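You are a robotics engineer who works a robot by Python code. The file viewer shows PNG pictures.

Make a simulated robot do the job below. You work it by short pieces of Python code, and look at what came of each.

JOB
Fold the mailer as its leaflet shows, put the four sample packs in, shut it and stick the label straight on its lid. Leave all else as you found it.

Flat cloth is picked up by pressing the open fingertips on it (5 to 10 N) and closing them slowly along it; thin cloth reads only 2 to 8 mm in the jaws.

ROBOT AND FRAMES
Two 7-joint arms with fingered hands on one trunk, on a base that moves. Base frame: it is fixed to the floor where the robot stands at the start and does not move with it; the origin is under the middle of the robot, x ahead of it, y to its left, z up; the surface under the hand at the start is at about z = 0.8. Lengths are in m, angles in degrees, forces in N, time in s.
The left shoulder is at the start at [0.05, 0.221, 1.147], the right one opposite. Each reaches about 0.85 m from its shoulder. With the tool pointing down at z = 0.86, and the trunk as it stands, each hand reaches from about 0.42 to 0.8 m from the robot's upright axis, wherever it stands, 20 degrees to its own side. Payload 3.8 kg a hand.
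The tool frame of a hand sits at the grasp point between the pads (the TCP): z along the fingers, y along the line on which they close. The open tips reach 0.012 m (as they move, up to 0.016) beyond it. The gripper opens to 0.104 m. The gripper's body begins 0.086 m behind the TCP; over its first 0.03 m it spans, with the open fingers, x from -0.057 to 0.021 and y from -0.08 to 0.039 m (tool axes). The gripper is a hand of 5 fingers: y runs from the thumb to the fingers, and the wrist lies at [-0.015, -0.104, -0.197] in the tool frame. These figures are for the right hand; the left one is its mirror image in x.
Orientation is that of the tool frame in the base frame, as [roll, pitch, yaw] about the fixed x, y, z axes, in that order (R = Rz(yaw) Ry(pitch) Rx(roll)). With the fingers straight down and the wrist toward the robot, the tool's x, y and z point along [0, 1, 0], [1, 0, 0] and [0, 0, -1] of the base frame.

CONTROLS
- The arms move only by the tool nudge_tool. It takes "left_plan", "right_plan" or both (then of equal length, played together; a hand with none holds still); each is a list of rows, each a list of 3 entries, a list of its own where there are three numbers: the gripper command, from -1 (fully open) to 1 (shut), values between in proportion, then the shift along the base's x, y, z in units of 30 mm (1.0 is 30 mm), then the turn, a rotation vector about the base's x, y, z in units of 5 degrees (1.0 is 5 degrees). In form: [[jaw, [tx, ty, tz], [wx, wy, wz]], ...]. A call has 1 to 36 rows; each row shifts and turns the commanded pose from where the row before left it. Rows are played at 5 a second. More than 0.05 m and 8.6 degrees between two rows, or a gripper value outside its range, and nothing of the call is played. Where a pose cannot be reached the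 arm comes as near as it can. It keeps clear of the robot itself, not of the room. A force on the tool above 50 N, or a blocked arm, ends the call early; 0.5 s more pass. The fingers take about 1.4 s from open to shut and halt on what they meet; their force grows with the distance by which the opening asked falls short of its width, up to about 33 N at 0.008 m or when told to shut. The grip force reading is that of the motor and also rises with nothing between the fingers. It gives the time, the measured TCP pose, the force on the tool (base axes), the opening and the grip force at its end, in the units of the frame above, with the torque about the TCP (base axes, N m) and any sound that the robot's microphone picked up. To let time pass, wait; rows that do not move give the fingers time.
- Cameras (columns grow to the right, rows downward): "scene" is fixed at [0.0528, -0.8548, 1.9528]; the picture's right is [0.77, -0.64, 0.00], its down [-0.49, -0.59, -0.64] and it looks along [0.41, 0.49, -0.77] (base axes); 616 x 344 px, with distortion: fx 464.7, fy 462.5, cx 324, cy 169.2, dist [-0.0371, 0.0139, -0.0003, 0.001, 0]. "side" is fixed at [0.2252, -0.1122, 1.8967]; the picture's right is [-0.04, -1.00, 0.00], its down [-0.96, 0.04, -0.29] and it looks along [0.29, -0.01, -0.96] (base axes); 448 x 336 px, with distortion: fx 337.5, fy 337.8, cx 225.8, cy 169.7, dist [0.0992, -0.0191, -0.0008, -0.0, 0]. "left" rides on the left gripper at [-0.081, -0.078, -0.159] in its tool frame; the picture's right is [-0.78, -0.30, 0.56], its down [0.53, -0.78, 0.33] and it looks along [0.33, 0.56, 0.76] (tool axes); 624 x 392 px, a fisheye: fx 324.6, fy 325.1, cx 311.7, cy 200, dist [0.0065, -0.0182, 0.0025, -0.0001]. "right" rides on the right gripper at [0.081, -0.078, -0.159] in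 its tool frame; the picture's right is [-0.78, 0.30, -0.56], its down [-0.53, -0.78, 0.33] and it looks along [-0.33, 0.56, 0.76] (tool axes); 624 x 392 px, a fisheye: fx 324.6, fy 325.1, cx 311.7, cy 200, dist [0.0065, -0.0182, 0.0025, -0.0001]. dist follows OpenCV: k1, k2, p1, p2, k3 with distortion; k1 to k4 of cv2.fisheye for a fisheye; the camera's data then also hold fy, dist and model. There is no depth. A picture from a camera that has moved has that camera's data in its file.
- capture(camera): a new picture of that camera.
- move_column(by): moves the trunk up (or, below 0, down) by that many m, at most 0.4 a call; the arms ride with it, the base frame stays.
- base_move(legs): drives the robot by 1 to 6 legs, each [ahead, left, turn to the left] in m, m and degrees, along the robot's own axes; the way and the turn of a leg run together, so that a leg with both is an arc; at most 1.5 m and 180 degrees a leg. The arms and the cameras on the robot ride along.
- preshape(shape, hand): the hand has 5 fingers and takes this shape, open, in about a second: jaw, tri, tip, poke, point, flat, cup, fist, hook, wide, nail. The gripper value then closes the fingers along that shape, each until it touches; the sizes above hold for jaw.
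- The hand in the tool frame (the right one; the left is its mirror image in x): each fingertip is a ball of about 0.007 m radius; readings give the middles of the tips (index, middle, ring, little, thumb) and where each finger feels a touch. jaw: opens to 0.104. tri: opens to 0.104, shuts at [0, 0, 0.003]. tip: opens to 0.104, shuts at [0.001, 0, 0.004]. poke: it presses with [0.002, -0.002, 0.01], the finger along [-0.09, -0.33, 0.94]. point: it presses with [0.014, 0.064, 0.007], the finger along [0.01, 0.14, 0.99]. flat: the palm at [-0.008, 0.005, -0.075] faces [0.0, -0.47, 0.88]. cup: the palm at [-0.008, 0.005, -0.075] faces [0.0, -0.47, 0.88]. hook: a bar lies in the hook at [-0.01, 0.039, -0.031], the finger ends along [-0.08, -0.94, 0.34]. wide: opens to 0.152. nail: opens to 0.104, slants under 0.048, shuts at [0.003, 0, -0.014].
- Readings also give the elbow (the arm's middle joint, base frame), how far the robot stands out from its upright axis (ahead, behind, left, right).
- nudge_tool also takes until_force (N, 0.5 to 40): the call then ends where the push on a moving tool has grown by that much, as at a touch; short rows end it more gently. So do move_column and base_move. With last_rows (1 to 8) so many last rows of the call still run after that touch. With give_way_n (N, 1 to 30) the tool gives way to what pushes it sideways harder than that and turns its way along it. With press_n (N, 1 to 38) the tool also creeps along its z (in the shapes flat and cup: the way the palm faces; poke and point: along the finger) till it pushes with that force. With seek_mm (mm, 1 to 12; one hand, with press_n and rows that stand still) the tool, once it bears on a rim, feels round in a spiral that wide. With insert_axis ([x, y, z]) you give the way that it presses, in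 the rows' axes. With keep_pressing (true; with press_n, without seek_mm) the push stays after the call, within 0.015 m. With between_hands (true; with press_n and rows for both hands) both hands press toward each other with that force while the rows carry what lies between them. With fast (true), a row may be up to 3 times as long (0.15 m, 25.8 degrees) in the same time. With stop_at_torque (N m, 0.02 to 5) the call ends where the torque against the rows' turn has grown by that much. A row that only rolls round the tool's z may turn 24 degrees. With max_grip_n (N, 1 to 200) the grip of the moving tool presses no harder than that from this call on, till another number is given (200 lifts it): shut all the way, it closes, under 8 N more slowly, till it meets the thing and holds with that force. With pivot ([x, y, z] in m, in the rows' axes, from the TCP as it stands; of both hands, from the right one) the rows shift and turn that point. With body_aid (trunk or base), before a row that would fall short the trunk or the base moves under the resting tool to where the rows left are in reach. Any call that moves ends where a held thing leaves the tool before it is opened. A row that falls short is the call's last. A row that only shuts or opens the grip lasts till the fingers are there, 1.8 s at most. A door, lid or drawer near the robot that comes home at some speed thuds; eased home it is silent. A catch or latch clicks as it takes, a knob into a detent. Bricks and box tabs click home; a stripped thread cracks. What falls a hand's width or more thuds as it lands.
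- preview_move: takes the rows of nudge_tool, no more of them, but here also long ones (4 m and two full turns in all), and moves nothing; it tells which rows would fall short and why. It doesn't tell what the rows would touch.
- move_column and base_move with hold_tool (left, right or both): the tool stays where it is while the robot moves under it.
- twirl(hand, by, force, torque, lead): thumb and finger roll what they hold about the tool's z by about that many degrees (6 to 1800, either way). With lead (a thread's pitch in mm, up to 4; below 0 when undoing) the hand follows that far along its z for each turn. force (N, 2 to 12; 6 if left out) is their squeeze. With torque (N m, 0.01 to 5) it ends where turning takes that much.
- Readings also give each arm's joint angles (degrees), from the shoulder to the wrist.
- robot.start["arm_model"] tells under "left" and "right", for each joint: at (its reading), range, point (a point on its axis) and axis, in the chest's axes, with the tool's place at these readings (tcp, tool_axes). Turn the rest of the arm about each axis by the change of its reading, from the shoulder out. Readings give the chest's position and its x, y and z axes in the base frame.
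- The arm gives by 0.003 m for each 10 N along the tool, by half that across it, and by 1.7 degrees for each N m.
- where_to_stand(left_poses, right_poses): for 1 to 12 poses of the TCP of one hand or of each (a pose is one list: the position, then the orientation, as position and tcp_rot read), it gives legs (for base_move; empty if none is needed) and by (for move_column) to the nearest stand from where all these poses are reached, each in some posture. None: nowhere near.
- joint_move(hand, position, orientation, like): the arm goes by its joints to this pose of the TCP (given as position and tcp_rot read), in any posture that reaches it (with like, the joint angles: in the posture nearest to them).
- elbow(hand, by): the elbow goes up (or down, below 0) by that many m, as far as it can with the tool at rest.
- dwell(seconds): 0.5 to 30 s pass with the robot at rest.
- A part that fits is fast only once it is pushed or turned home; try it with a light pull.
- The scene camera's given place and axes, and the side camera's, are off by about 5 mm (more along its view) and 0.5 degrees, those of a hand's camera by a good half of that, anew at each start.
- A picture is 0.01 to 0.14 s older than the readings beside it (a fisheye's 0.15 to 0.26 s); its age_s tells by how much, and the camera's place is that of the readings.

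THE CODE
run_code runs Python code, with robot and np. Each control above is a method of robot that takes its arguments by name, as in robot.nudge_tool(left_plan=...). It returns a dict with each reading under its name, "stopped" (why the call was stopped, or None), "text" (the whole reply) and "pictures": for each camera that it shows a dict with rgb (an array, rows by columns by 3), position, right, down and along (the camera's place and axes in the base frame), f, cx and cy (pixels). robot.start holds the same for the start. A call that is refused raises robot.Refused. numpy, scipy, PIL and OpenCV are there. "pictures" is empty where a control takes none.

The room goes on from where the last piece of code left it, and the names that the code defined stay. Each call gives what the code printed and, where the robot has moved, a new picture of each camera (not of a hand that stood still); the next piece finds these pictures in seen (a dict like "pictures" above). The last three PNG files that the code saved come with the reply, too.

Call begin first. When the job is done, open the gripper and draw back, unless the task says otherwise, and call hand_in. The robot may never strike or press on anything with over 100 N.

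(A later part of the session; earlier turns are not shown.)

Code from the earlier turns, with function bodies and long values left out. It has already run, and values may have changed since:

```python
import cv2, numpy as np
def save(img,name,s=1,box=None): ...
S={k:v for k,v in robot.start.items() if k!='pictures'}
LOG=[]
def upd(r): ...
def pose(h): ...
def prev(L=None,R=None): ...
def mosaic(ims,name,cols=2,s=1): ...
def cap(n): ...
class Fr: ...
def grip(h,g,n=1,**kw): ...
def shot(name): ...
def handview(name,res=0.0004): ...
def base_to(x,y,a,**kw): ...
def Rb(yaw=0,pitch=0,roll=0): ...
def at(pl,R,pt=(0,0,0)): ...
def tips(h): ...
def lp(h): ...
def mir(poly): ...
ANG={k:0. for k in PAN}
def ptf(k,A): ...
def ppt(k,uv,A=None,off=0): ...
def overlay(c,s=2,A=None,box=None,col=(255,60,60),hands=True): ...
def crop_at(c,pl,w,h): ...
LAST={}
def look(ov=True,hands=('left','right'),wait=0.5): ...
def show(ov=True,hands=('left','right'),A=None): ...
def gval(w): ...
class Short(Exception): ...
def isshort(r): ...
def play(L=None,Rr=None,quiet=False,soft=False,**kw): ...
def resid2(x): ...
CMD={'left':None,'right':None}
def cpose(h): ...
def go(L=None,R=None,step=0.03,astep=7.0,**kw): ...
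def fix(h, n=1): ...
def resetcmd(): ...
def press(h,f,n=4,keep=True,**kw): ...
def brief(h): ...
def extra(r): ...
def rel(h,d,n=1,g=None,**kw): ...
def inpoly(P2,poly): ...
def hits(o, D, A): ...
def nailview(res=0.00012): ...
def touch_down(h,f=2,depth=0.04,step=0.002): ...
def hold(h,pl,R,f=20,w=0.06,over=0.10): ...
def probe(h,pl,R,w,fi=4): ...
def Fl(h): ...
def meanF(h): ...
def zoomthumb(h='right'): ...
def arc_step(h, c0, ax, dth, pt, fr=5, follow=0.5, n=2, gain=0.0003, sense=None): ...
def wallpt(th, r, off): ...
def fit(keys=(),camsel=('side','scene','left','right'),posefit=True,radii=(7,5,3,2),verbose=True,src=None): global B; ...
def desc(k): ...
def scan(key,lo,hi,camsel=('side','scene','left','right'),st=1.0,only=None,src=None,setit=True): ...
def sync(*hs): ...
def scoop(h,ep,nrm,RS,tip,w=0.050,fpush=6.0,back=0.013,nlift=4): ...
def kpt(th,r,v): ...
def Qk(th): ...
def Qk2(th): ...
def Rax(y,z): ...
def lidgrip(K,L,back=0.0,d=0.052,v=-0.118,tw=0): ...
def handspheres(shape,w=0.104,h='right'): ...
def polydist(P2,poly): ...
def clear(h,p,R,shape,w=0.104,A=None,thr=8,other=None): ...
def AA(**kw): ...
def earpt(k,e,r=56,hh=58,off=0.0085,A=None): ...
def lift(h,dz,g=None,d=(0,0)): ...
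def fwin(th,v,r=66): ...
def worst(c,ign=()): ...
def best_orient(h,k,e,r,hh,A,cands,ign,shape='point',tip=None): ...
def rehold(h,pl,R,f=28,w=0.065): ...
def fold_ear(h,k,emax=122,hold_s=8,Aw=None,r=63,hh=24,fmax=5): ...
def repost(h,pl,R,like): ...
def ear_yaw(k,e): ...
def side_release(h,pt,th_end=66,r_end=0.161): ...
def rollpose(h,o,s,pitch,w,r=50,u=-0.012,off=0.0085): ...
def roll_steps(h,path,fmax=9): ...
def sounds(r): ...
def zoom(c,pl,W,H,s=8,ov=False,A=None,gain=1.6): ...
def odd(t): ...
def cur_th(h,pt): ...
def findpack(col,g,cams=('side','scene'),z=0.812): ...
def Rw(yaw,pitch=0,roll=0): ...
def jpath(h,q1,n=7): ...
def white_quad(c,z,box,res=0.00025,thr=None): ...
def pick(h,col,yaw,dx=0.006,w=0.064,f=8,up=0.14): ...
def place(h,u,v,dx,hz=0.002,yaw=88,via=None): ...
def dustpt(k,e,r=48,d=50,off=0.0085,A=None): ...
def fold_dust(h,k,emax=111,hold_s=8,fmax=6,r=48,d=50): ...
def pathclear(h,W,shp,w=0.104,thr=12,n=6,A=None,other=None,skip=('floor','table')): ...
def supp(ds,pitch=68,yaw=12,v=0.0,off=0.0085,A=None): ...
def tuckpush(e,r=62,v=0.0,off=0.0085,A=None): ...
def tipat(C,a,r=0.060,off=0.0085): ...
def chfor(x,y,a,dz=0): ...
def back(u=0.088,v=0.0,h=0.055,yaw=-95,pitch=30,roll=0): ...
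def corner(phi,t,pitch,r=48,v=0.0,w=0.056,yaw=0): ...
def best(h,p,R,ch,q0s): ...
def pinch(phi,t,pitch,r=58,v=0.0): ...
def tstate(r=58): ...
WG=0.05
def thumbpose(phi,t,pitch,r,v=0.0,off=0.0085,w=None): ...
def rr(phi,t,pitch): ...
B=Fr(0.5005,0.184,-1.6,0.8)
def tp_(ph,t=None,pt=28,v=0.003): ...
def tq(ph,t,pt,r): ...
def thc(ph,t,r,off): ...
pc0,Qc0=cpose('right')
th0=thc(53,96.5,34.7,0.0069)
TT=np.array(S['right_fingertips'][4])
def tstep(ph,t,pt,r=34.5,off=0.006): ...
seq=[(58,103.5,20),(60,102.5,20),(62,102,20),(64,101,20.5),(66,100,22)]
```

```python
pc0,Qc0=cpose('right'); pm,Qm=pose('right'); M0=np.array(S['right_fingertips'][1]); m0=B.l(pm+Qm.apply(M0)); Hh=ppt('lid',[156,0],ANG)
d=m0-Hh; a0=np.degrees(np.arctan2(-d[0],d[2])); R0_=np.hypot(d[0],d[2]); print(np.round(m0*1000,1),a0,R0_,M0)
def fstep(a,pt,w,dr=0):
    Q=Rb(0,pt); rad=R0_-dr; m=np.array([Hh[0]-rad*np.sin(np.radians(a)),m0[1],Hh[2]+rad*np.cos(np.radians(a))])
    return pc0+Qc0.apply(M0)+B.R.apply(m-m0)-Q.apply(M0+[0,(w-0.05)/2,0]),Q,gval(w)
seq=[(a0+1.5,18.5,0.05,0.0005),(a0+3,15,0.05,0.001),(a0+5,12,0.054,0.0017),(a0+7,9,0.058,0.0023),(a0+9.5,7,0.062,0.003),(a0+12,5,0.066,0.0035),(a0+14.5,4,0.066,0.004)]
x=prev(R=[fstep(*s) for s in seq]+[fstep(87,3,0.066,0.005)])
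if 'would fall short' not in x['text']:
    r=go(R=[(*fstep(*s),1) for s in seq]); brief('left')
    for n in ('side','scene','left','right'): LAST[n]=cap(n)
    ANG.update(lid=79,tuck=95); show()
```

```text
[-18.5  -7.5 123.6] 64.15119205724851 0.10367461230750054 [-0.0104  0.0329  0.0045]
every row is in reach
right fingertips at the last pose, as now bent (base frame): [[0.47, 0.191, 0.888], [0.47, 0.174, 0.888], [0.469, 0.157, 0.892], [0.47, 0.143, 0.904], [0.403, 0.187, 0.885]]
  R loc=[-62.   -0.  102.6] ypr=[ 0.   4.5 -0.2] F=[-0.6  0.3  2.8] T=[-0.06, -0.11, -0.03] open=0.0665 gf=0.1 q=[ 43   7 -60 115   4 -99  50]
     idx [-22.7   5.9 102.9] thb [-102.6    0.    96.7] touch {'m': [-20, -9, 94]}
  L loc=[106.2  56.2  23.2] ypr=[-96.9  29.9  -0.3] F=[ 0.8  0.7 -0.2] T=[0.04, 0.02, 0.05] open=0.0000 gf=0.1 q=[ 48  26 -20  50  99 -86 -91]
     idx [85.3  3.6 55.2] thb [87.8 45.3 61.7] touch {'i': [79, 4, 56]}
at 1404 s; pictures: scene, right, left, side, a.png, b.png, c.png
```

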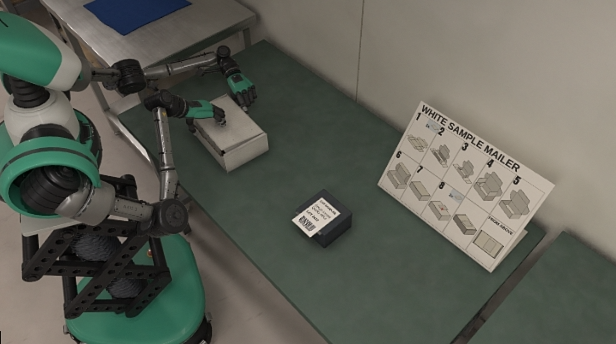

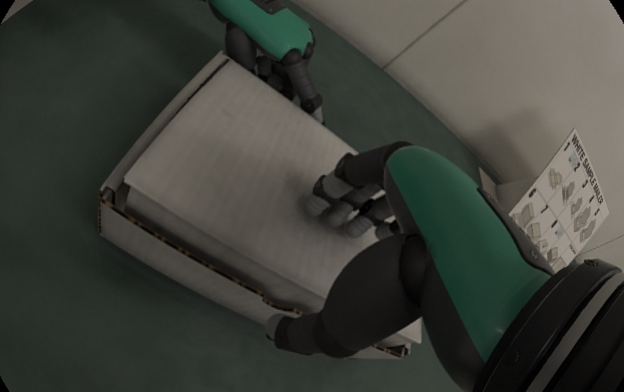

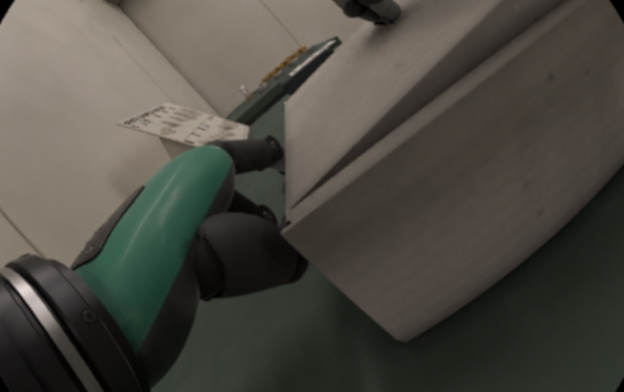

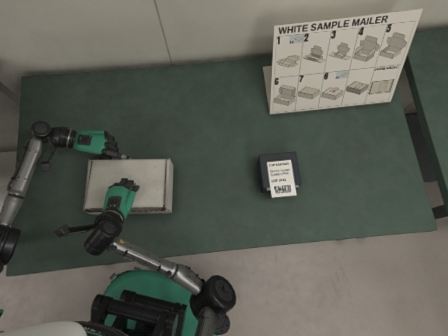

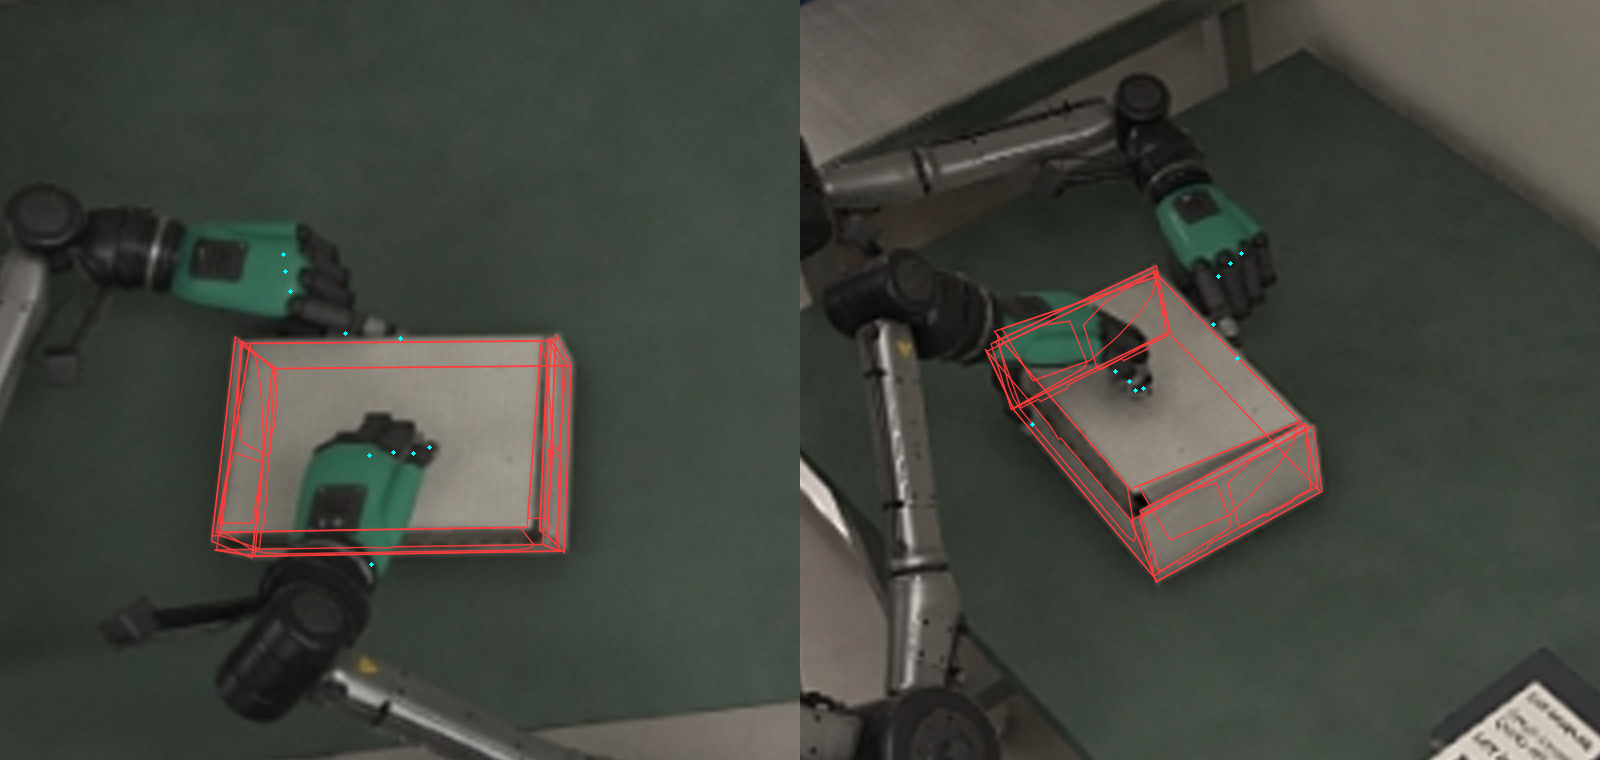

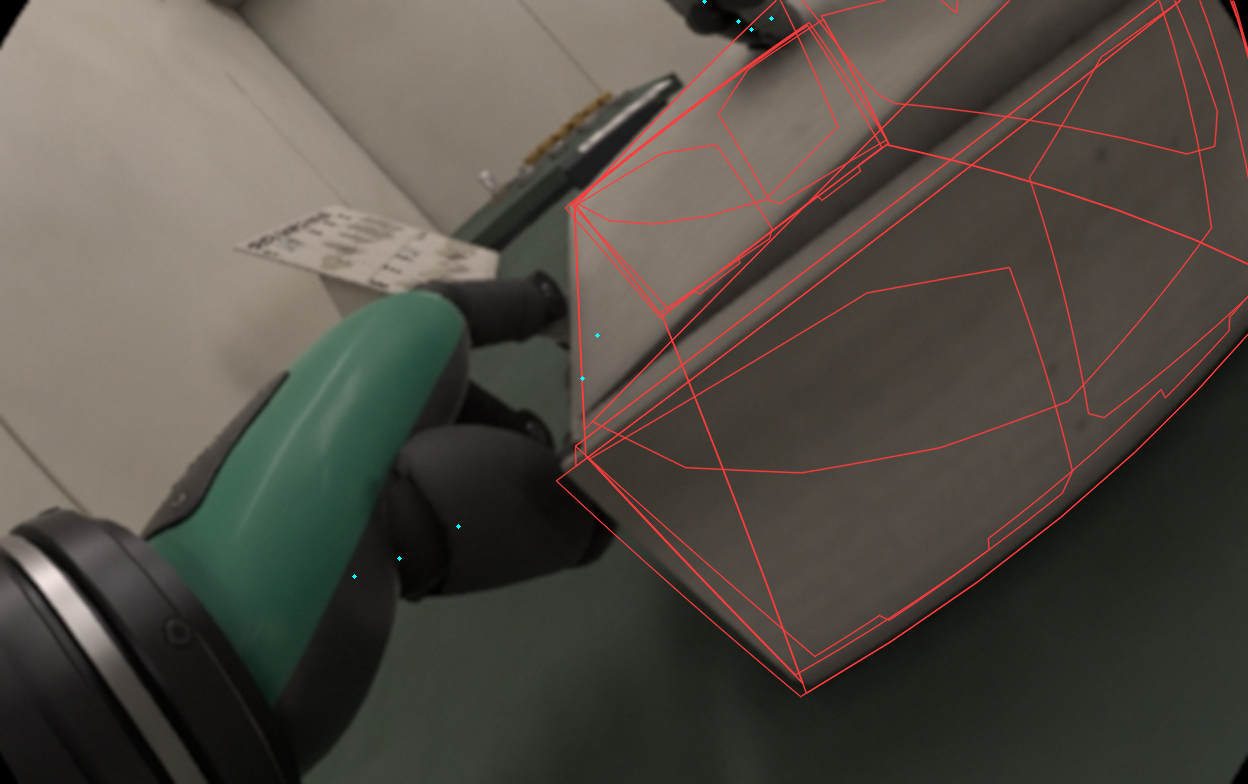

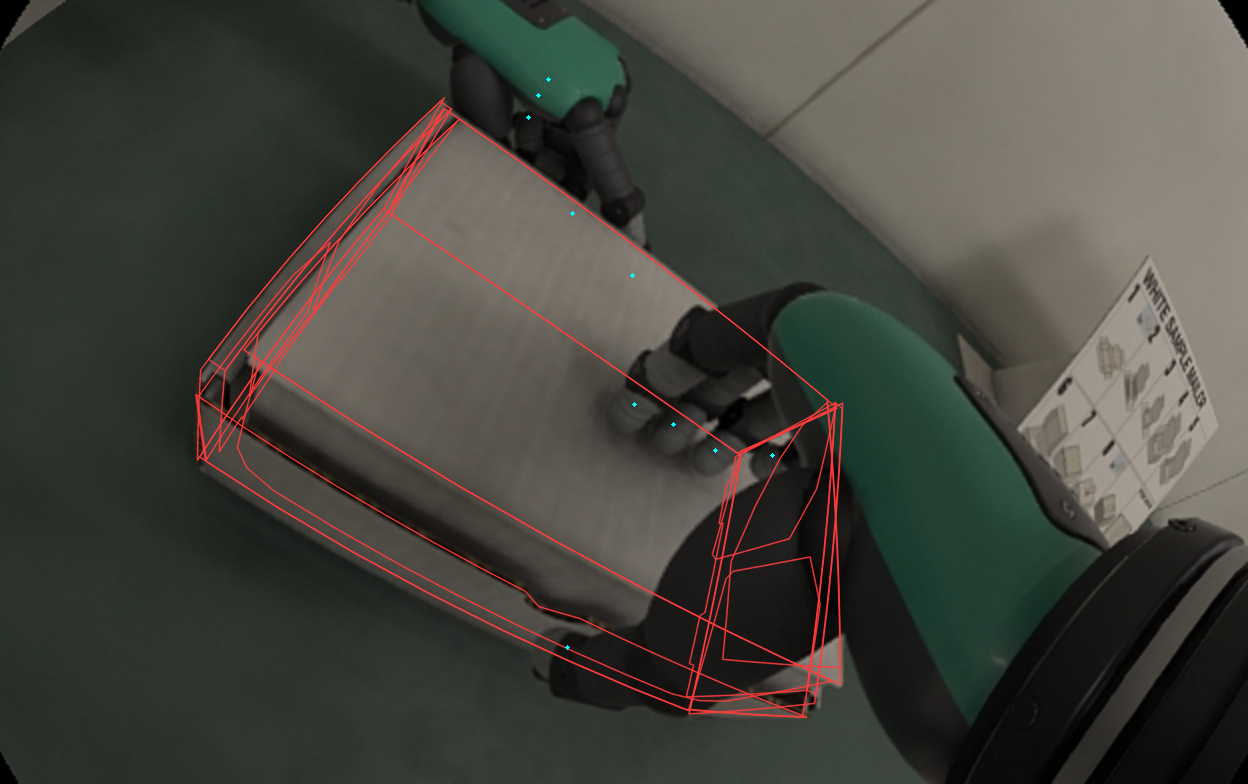

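```python
for i in range(7):
    r=rel('right',[-0.0002,0,-0.003],n=1,quiet=True)
    F=meanF('right'); print(i,np.round(tips('right')[1]*1000,1),np.round(F,1),r.get('heard'),LOG[-1].get('heard'))
    if F[2]>9: break
brief('right')
ANG.update(lid=88,tuck=90); look(ov=False,wait=0)
```

```text
0 [-22.1  -9.8  99.1] [0.6 0.3 2.5] None None
1 [-24.1 -10.5  94.8] [0.7 0.1 1.7] None None
2 [-24.5  -9.3  91.2] [-0.2 -0.5  2.4] None None
3 [-23.9  -7.4  88.4] [-0.4  0.4  1.1] None None
4 [-25.   -9.8  85.9] [-0.3  1.   1.9] None None
5 [-22.5  -8.7  84.7] [-0.5  1.4  6.6] None None
6 [-23.8  -8.6  86.3] [-1.6  1.4 12.1] None None
  R loc=[-64.    1.7  86.3] ypr=[ 0.   5.5 -0.1] F=[-1.9  0.7 13.2] T=[-0.12, -0.5, 0.07] open=0.0657 gf=0.1 q=[ 42   9 -62 114   3 -95  52]
     idx [-24.7   7.6  87.3] thb [-104.4    1.8   79.7] touch {'m': [-24, -7, 78]}
at 1412 s; pictures: scene, right, left, side, a.png, b.png, c.png
```

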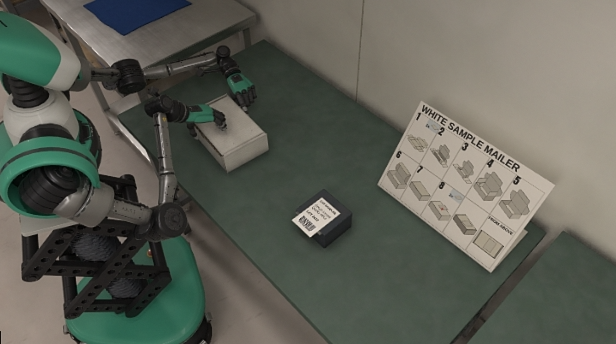

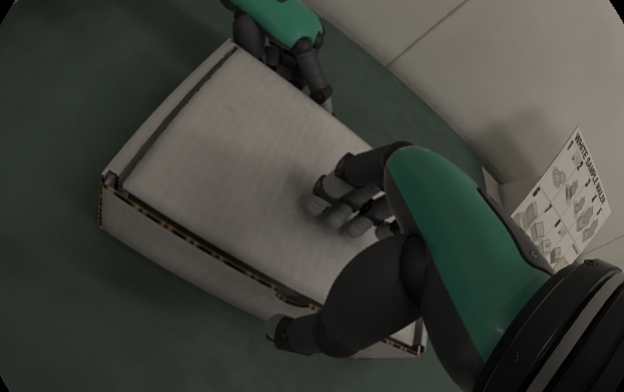

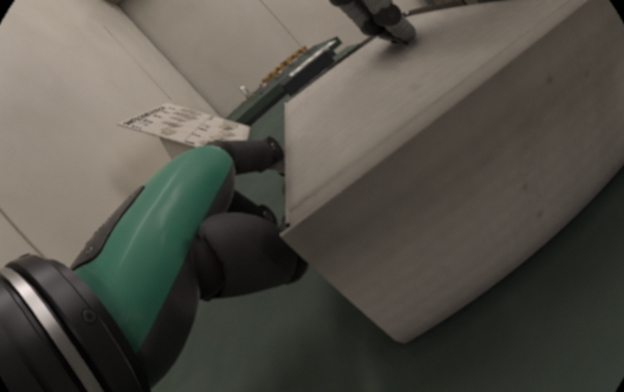

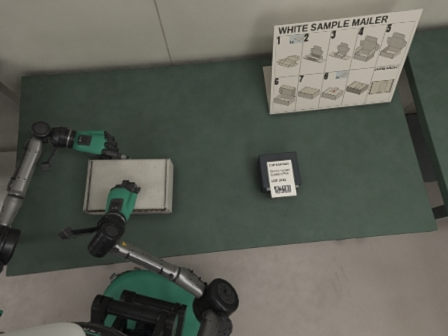

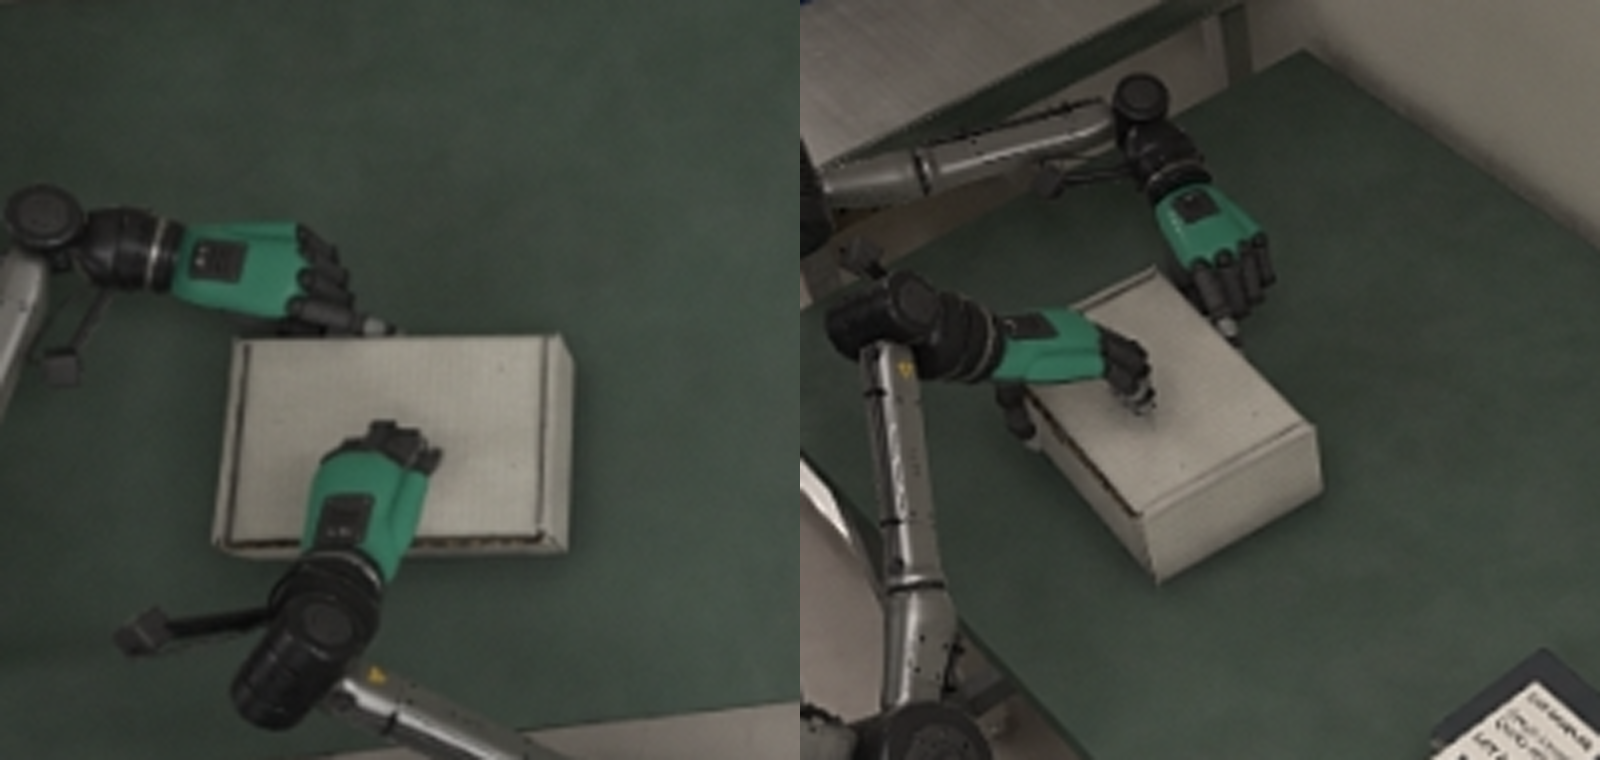

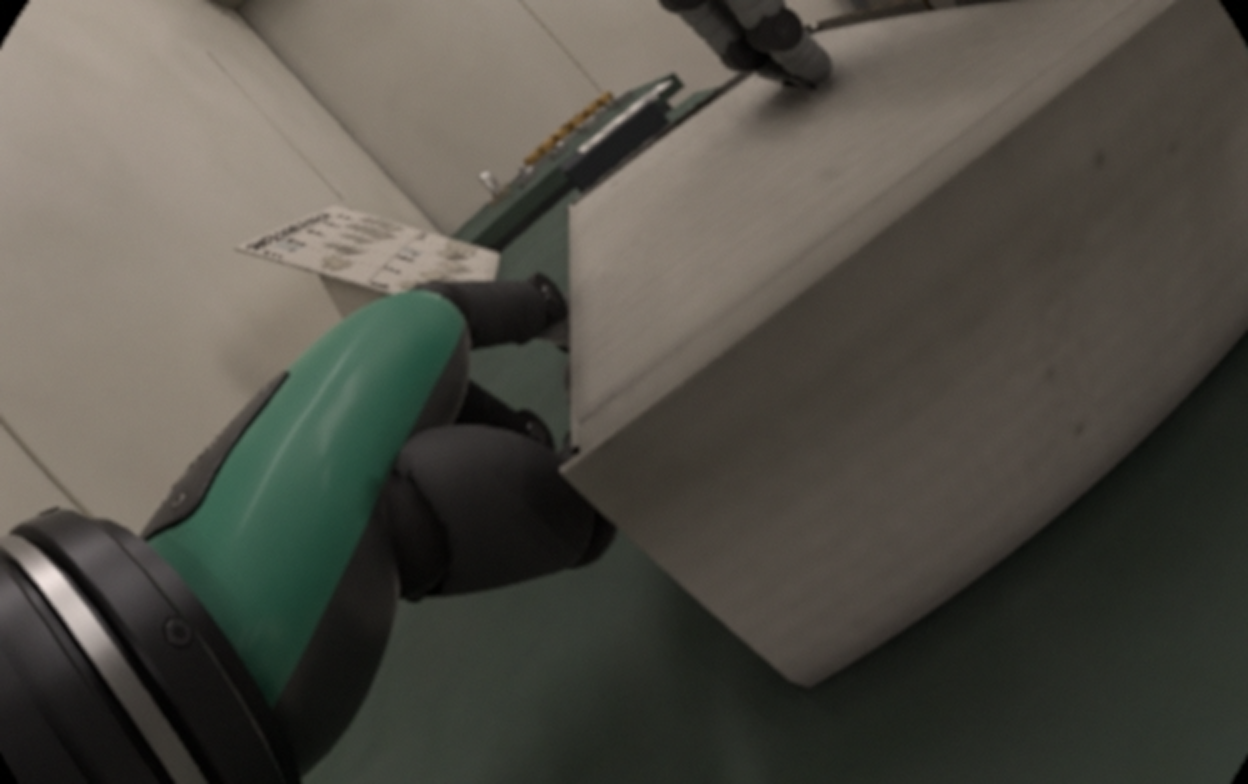

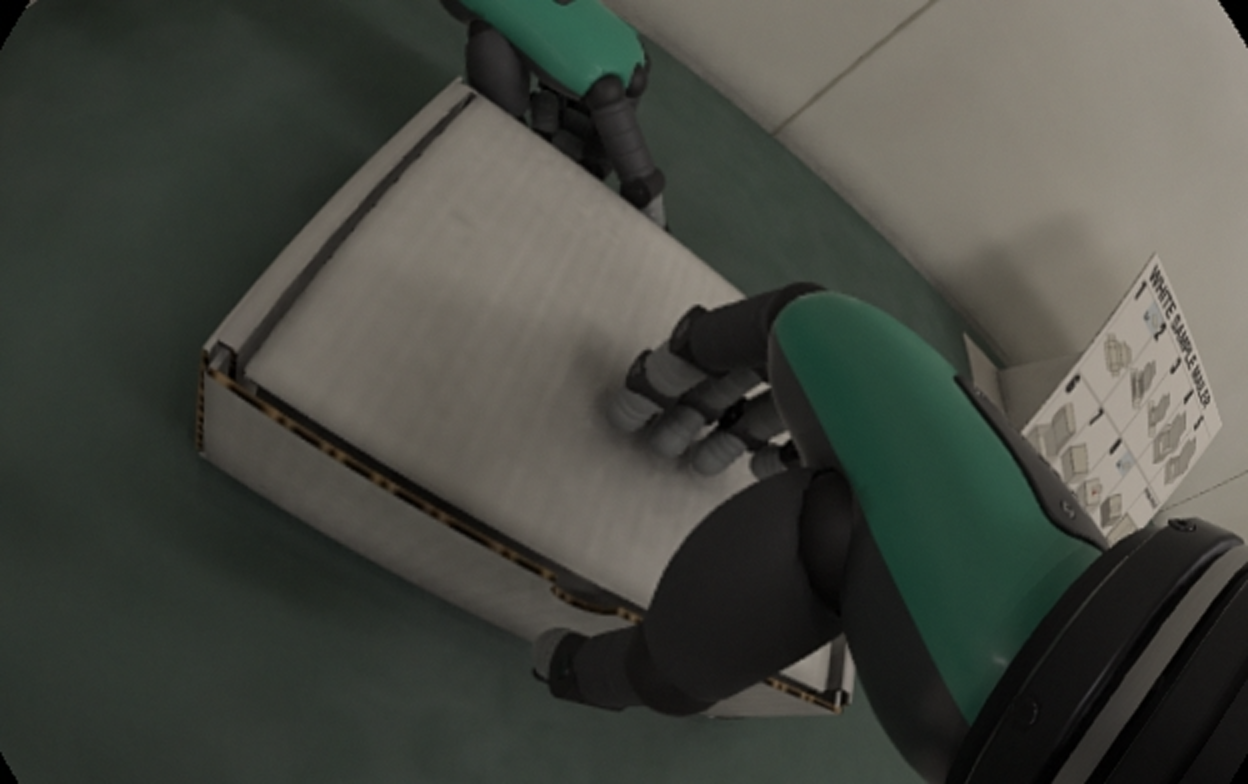

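```python
upd(robot.dwell(seconds=3))
for i in range(8):
    r=rel('right',[0,0,0.003],n=1,quiet=True)
    F=meanF('right'); tc=LOG[-1].get('right_touch')
    print(i,np.round(tips('right')[1]*1000,1),np.round(F,1),r['stopped'],tc and [x is not None for x in tc])
look(ov=False,wait=0)
```

```text
0 [-24.3  -8.9  86.4] [-2.7  1.1 10.6] None [False, True, False, False, False]
1 [-22.8 -11.5  85.9] [-2.3  1.2  5.7] None [False, True, False, False, False]
2 [-22.7 -10.2  88.1] [-0.2  0.1 -0. ] None None
3 [-24.7  -8.9  90. ] [ 0.2 -0.3  0.4] None None
4 [-24.6  -9.   93.9] [-0.  -0.2  0.5] None None
5 [-24.9 -10.4  96.3] [ 0.1 -0.2 -0.2] None None
6 [-25.4  -9.4 102.5] [-0.1  0.2 -0.1] None None
7 [-24.4 -11.7 103.1] [0.1 0.3 0.2] None None
at 1424 s; pictures: scene, right, side, a.png, b.png, c.png
```

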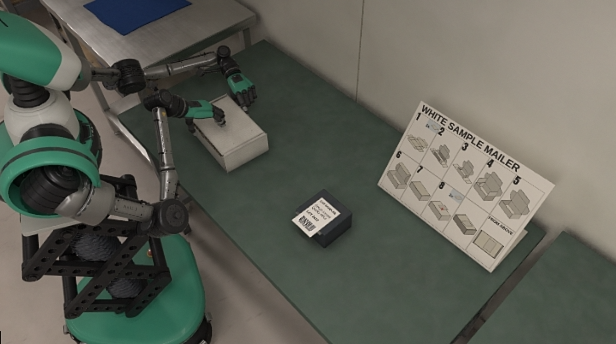

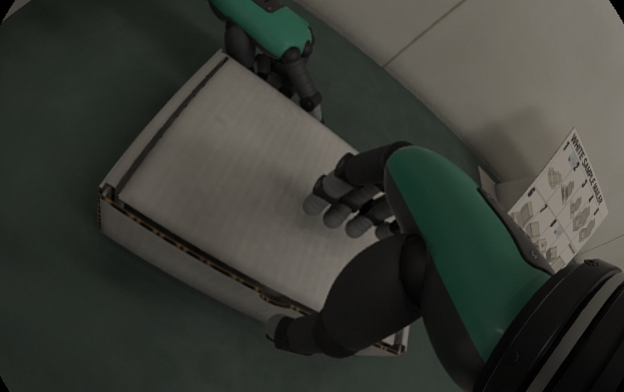

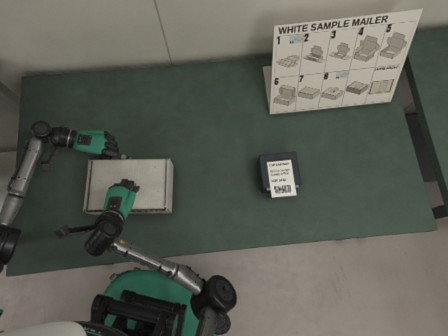

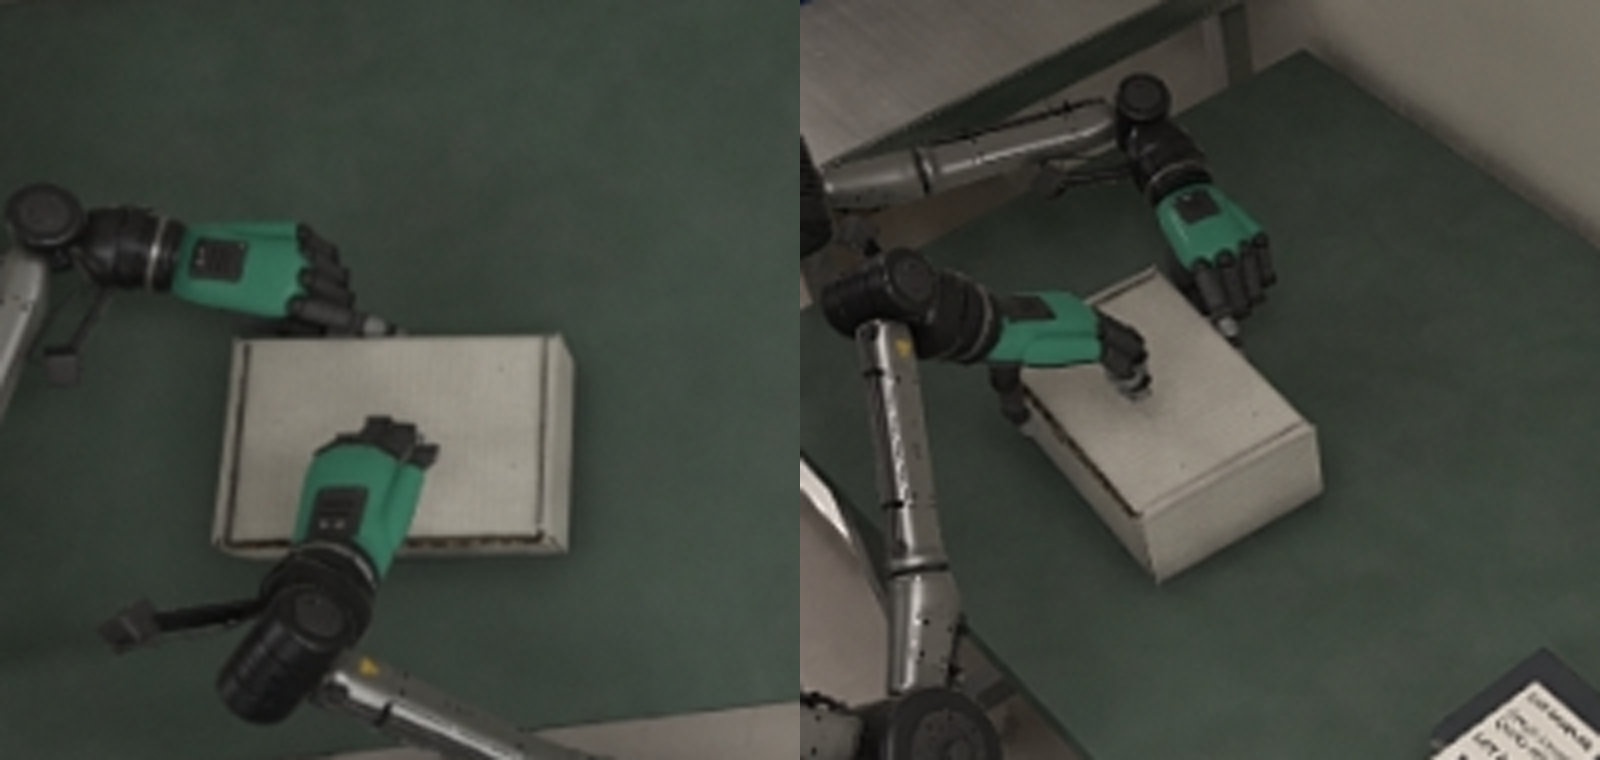

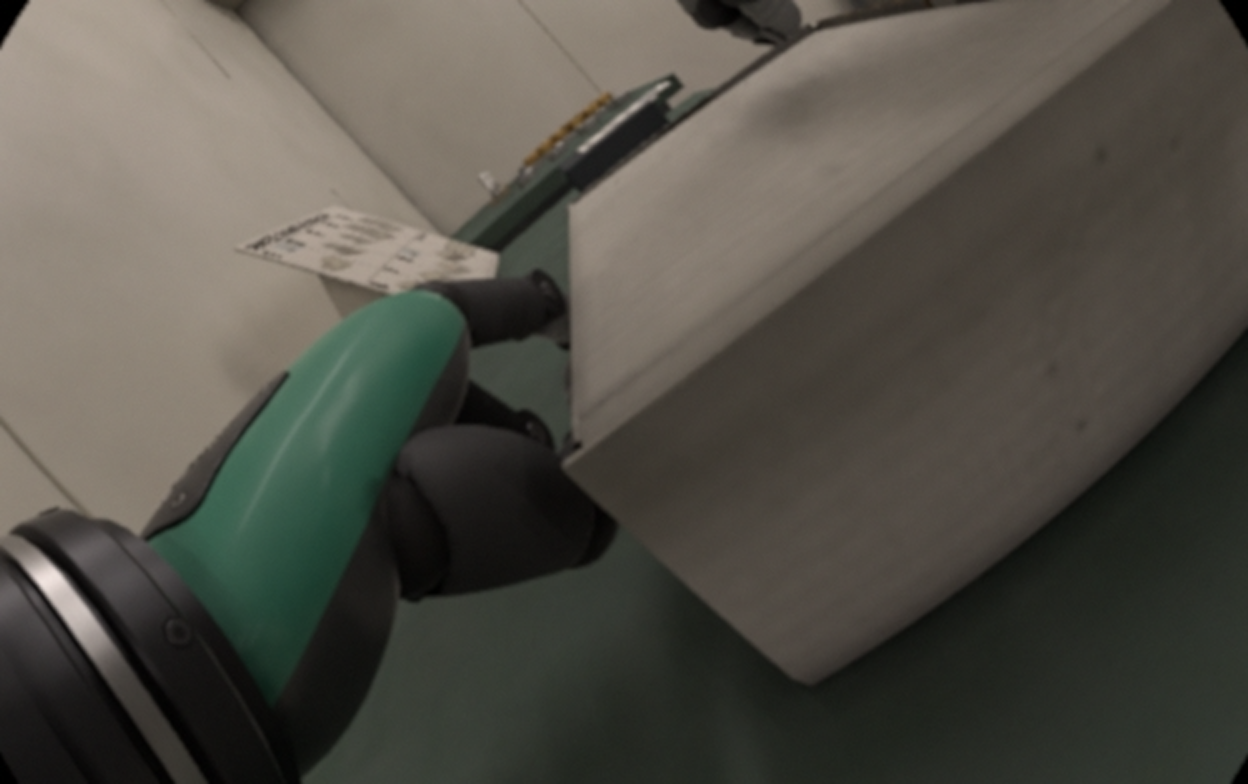

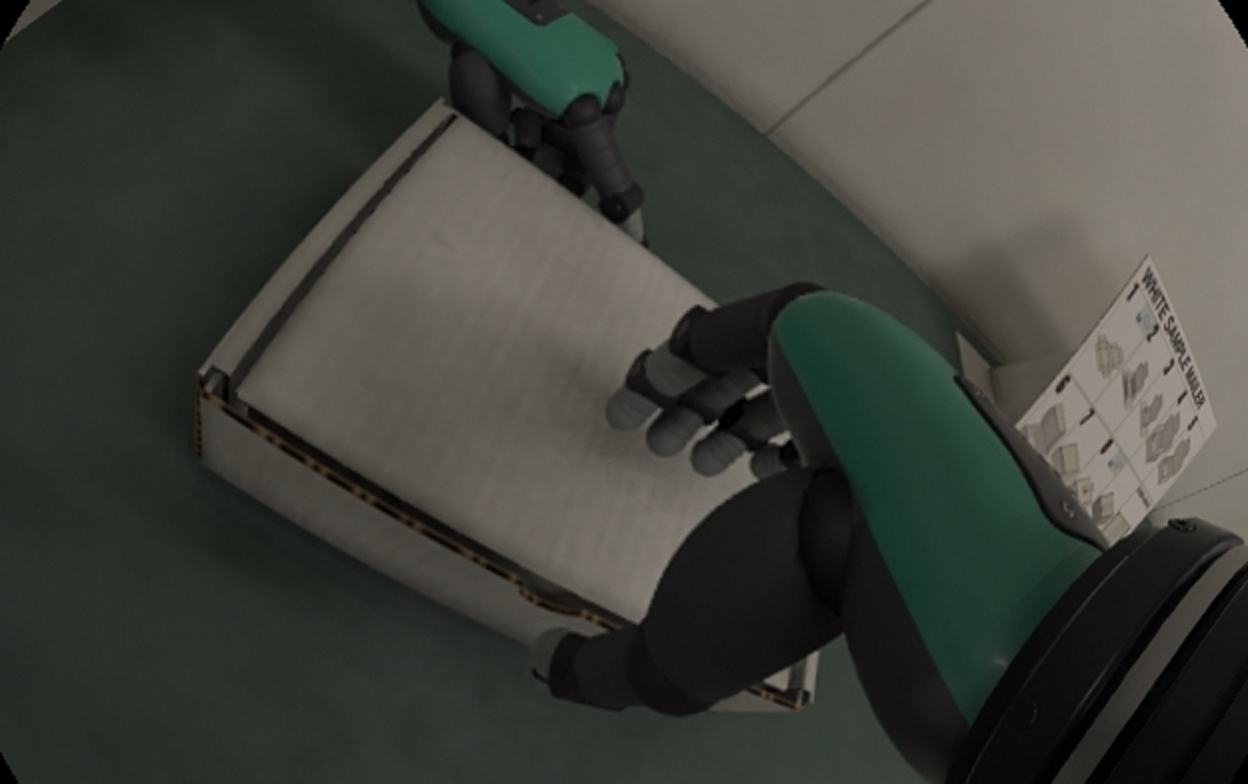

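```python
CMD['left']=None; CMD['right']=None
pl,Ql=pose('left'); pr,Qr=pose('right')
WL=[(*back(0.115,0.003,0.058,-97,30),None),(*back(0.115,0.04,0.15,-97,30),None),(*back(0.06,0.18,0.24,-90,30),None)]
WR=[(pr+[0,0,0.04],Rb(0,12),None),(pr+[0,-0.05,0.09],Rb(0,22),None),(np.array([0.44,-0.02,1.02]),Rb(0,25),None)]
x=prev(L=WL,R=WR)
if 'would fall short' not in x['text']:
    go(L=WL,R=WR,step=0.02); ANG.update(K=90,lid=91,tuck=85,dL=88,dR=88); look()
```

```text
every row is in reach
left fingertips at the last pose, as now bent (base frame): [[0.565, 0.364, 1.038], [0.592, 0.451, 1.053], [0.607, 0.456, 1.057], [0.619, 0.458, 1.061], [0.563, 0.405, 1.046]]
right fingertips at the last pose, as now bent (base frame): [[0.478, -0.013, 1.033], [0.477, -0.03, 1.033], [0.475, -0.046, 1.037], [0.471, -0.061, 1.049], [0.404, -0.017, 1.0]]
  L loc=[ 74.2 236.2 207.9] ypr=[-90.3  29.7   0.2] F=[0.1 0.5 0.3] T=[-0.01, -0.02, 0.0] open=0.0961 gf=0.0 q=[ 40  51  -1  74 113 -98 -70]
     idx [ 59.5 183.  238.5] thb [ 57.  223.  246.2] touch {}
  R loc=[ -53.6 -204.1  216. ] ypr=[-0.2 25.   0.2] F=[-0.1 -1.1 -0.7] T=[0.04, 0.03, -0.03] open=0.0662 gf=0.1 q=[ 36  43 -32 139  21 -79  43]
     idx [ -16.9 -198.3  230. ] thb [ -89.5 -203.8  196.3] touch {}
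at 1428 s; pictures: scene, right, left, side, a.png, b.png, c.png
```

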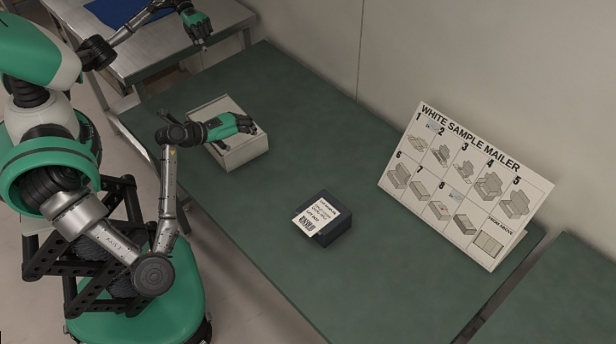

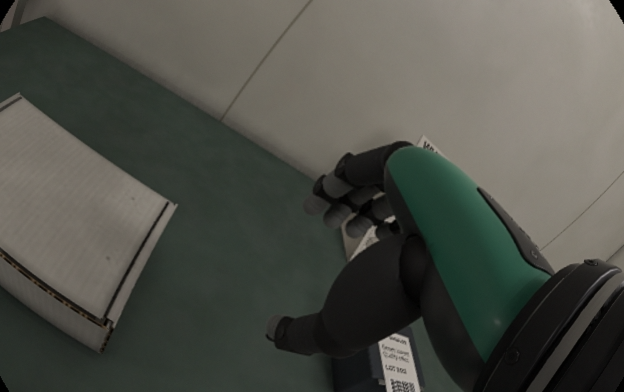

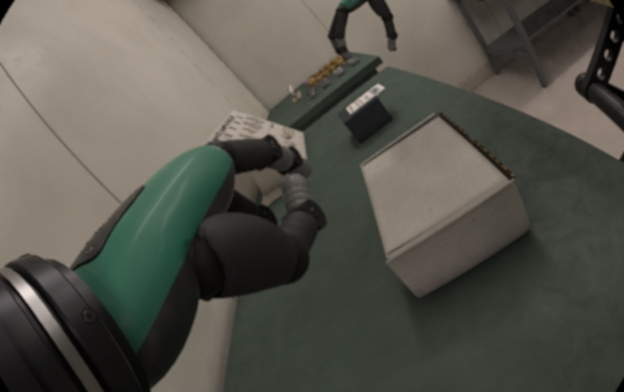

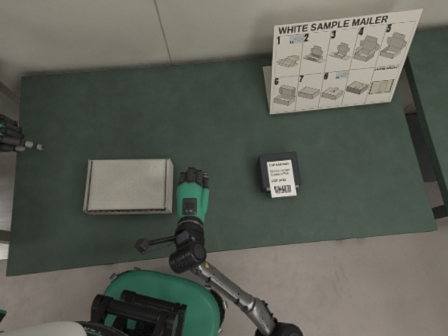

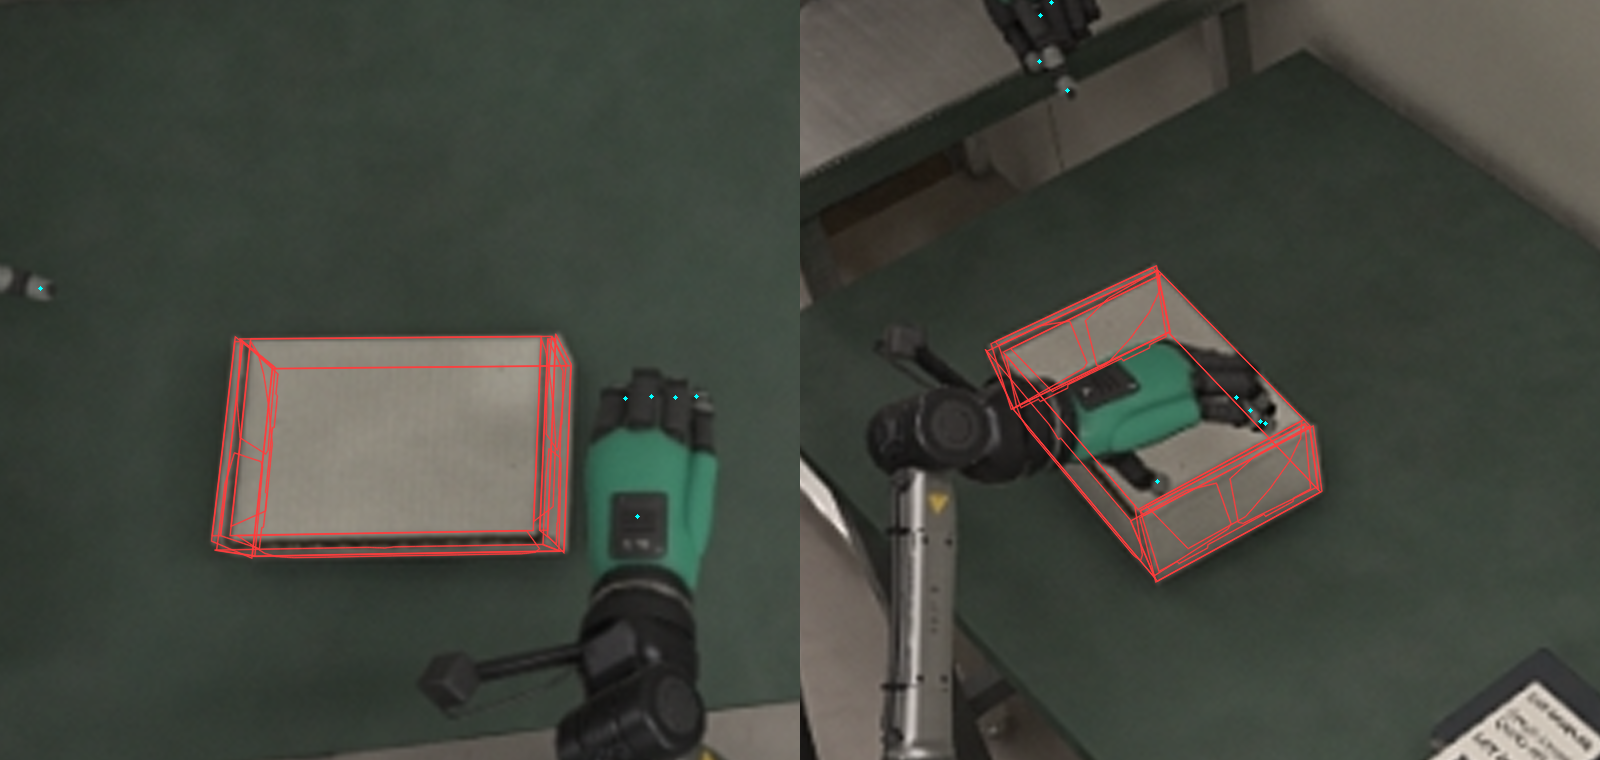

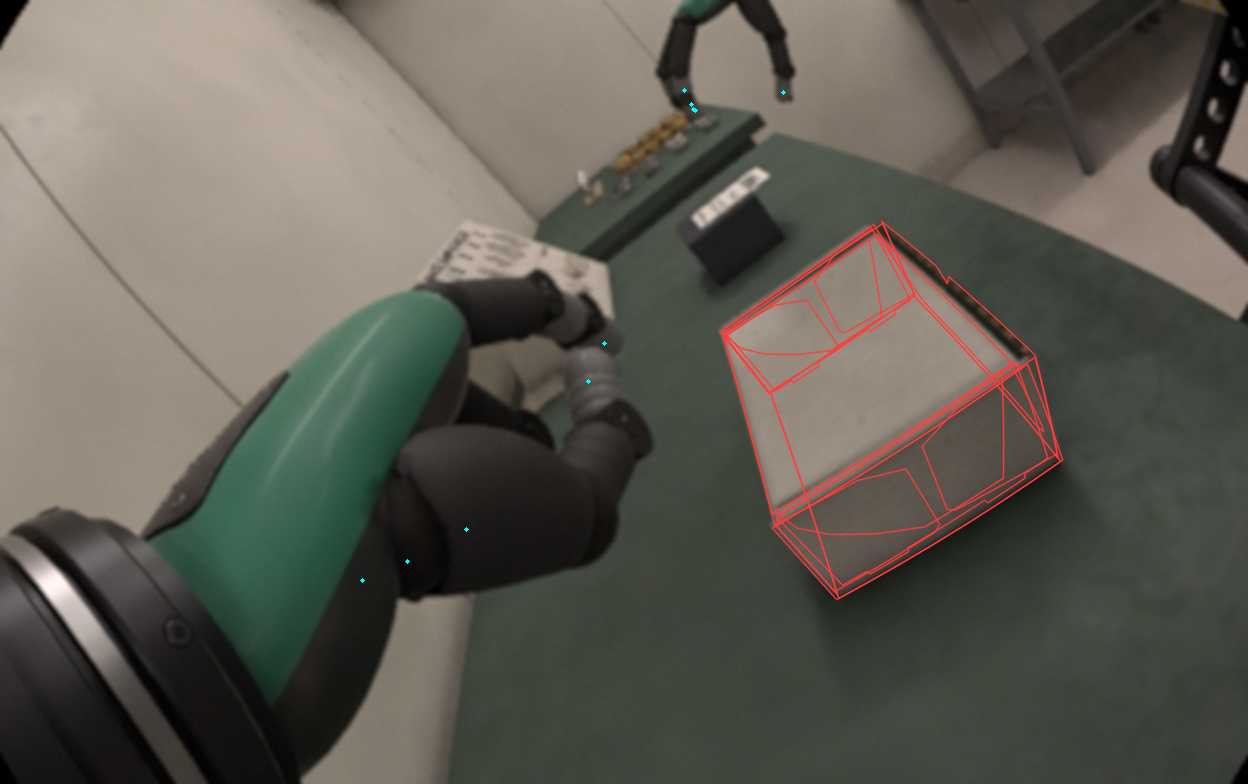

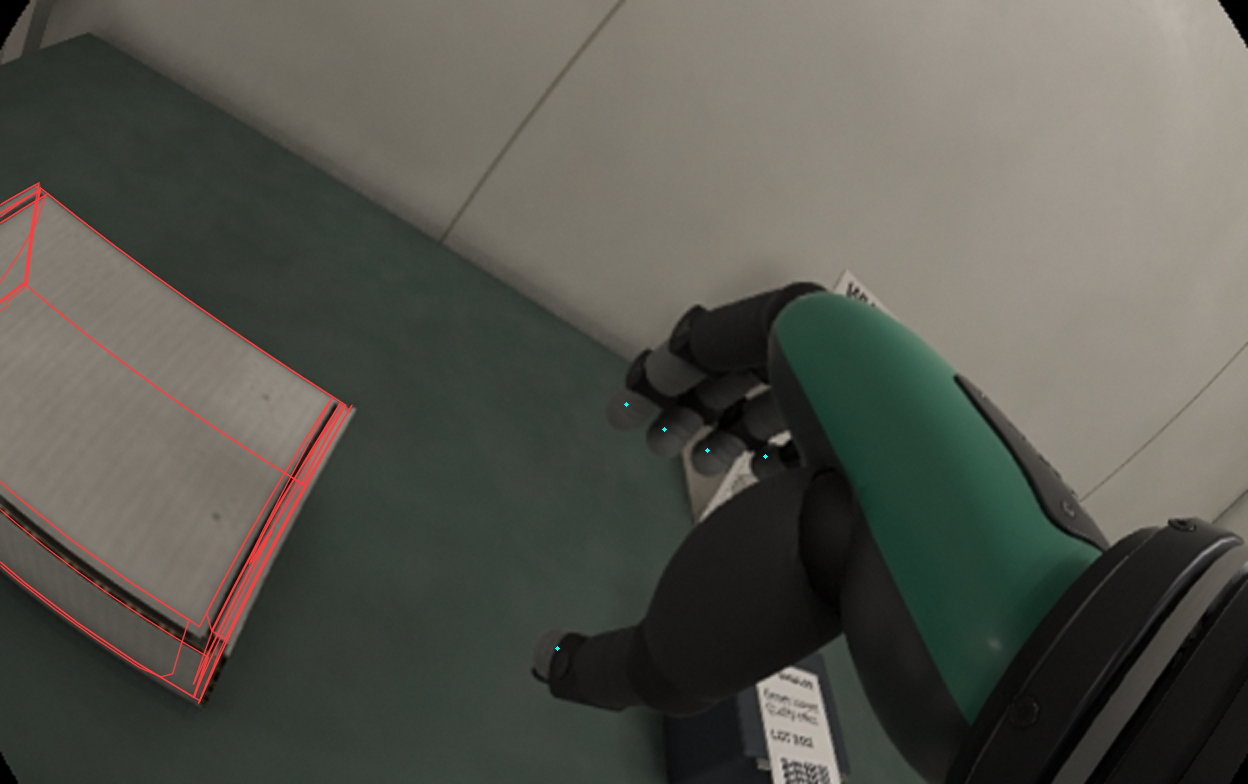

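```python
BOX=Fr(B.o[0],B.o[1],B.a,0.8)
base_to(-0.05,-0.06,0)
CMD['left']=None; CMD['right']=None
print(pose('left')[0],pose('right')[0])
W=[(np.array([0.46,-0.31,1.0]),Rw(0,15),gval(0.09))]
x=prev(R=W)
if 'would fall short' not in x['text']:
    go(R=W); look(ov=False); save(cv2.resize(LAST['right']['rgb'],None,fx=2.5,fy=2.5,interpolation=cv2.INTER_CUBIC),'c.png')
```

```text
base [-0.0163, -0.069, 0.2]
[0.4824 0.2834 1.0083] [ 0.4663 -0.1756  1.0175]
every row is in reach
right fingertips at the last pose, as now bent (base frame): [[0.499, -0.302, 1.006], [0.499, -0.319, 1.006], [0.498, -0.335, 1.01], [0.496, -0.35, 1.023], [0.42, -0.308, 0.986]]
  R loc=[ -28.8 -493.5  200.3] ypr=[ 1.9 14.9 -0.2] F=[-0.7 -0.3 -0.4] T=[-0.01, 0.02, 0.01] open=0.0898 gf=0.2 q=[ 23  59 -10 138  36 -81  45]
     idx [  22.5 -485.8  209.8] thb [ -78.6 -495.5  183.4] touch {}
at 1433 s; pictures: scene, right, left, side, a.png, b.png, c.png
```

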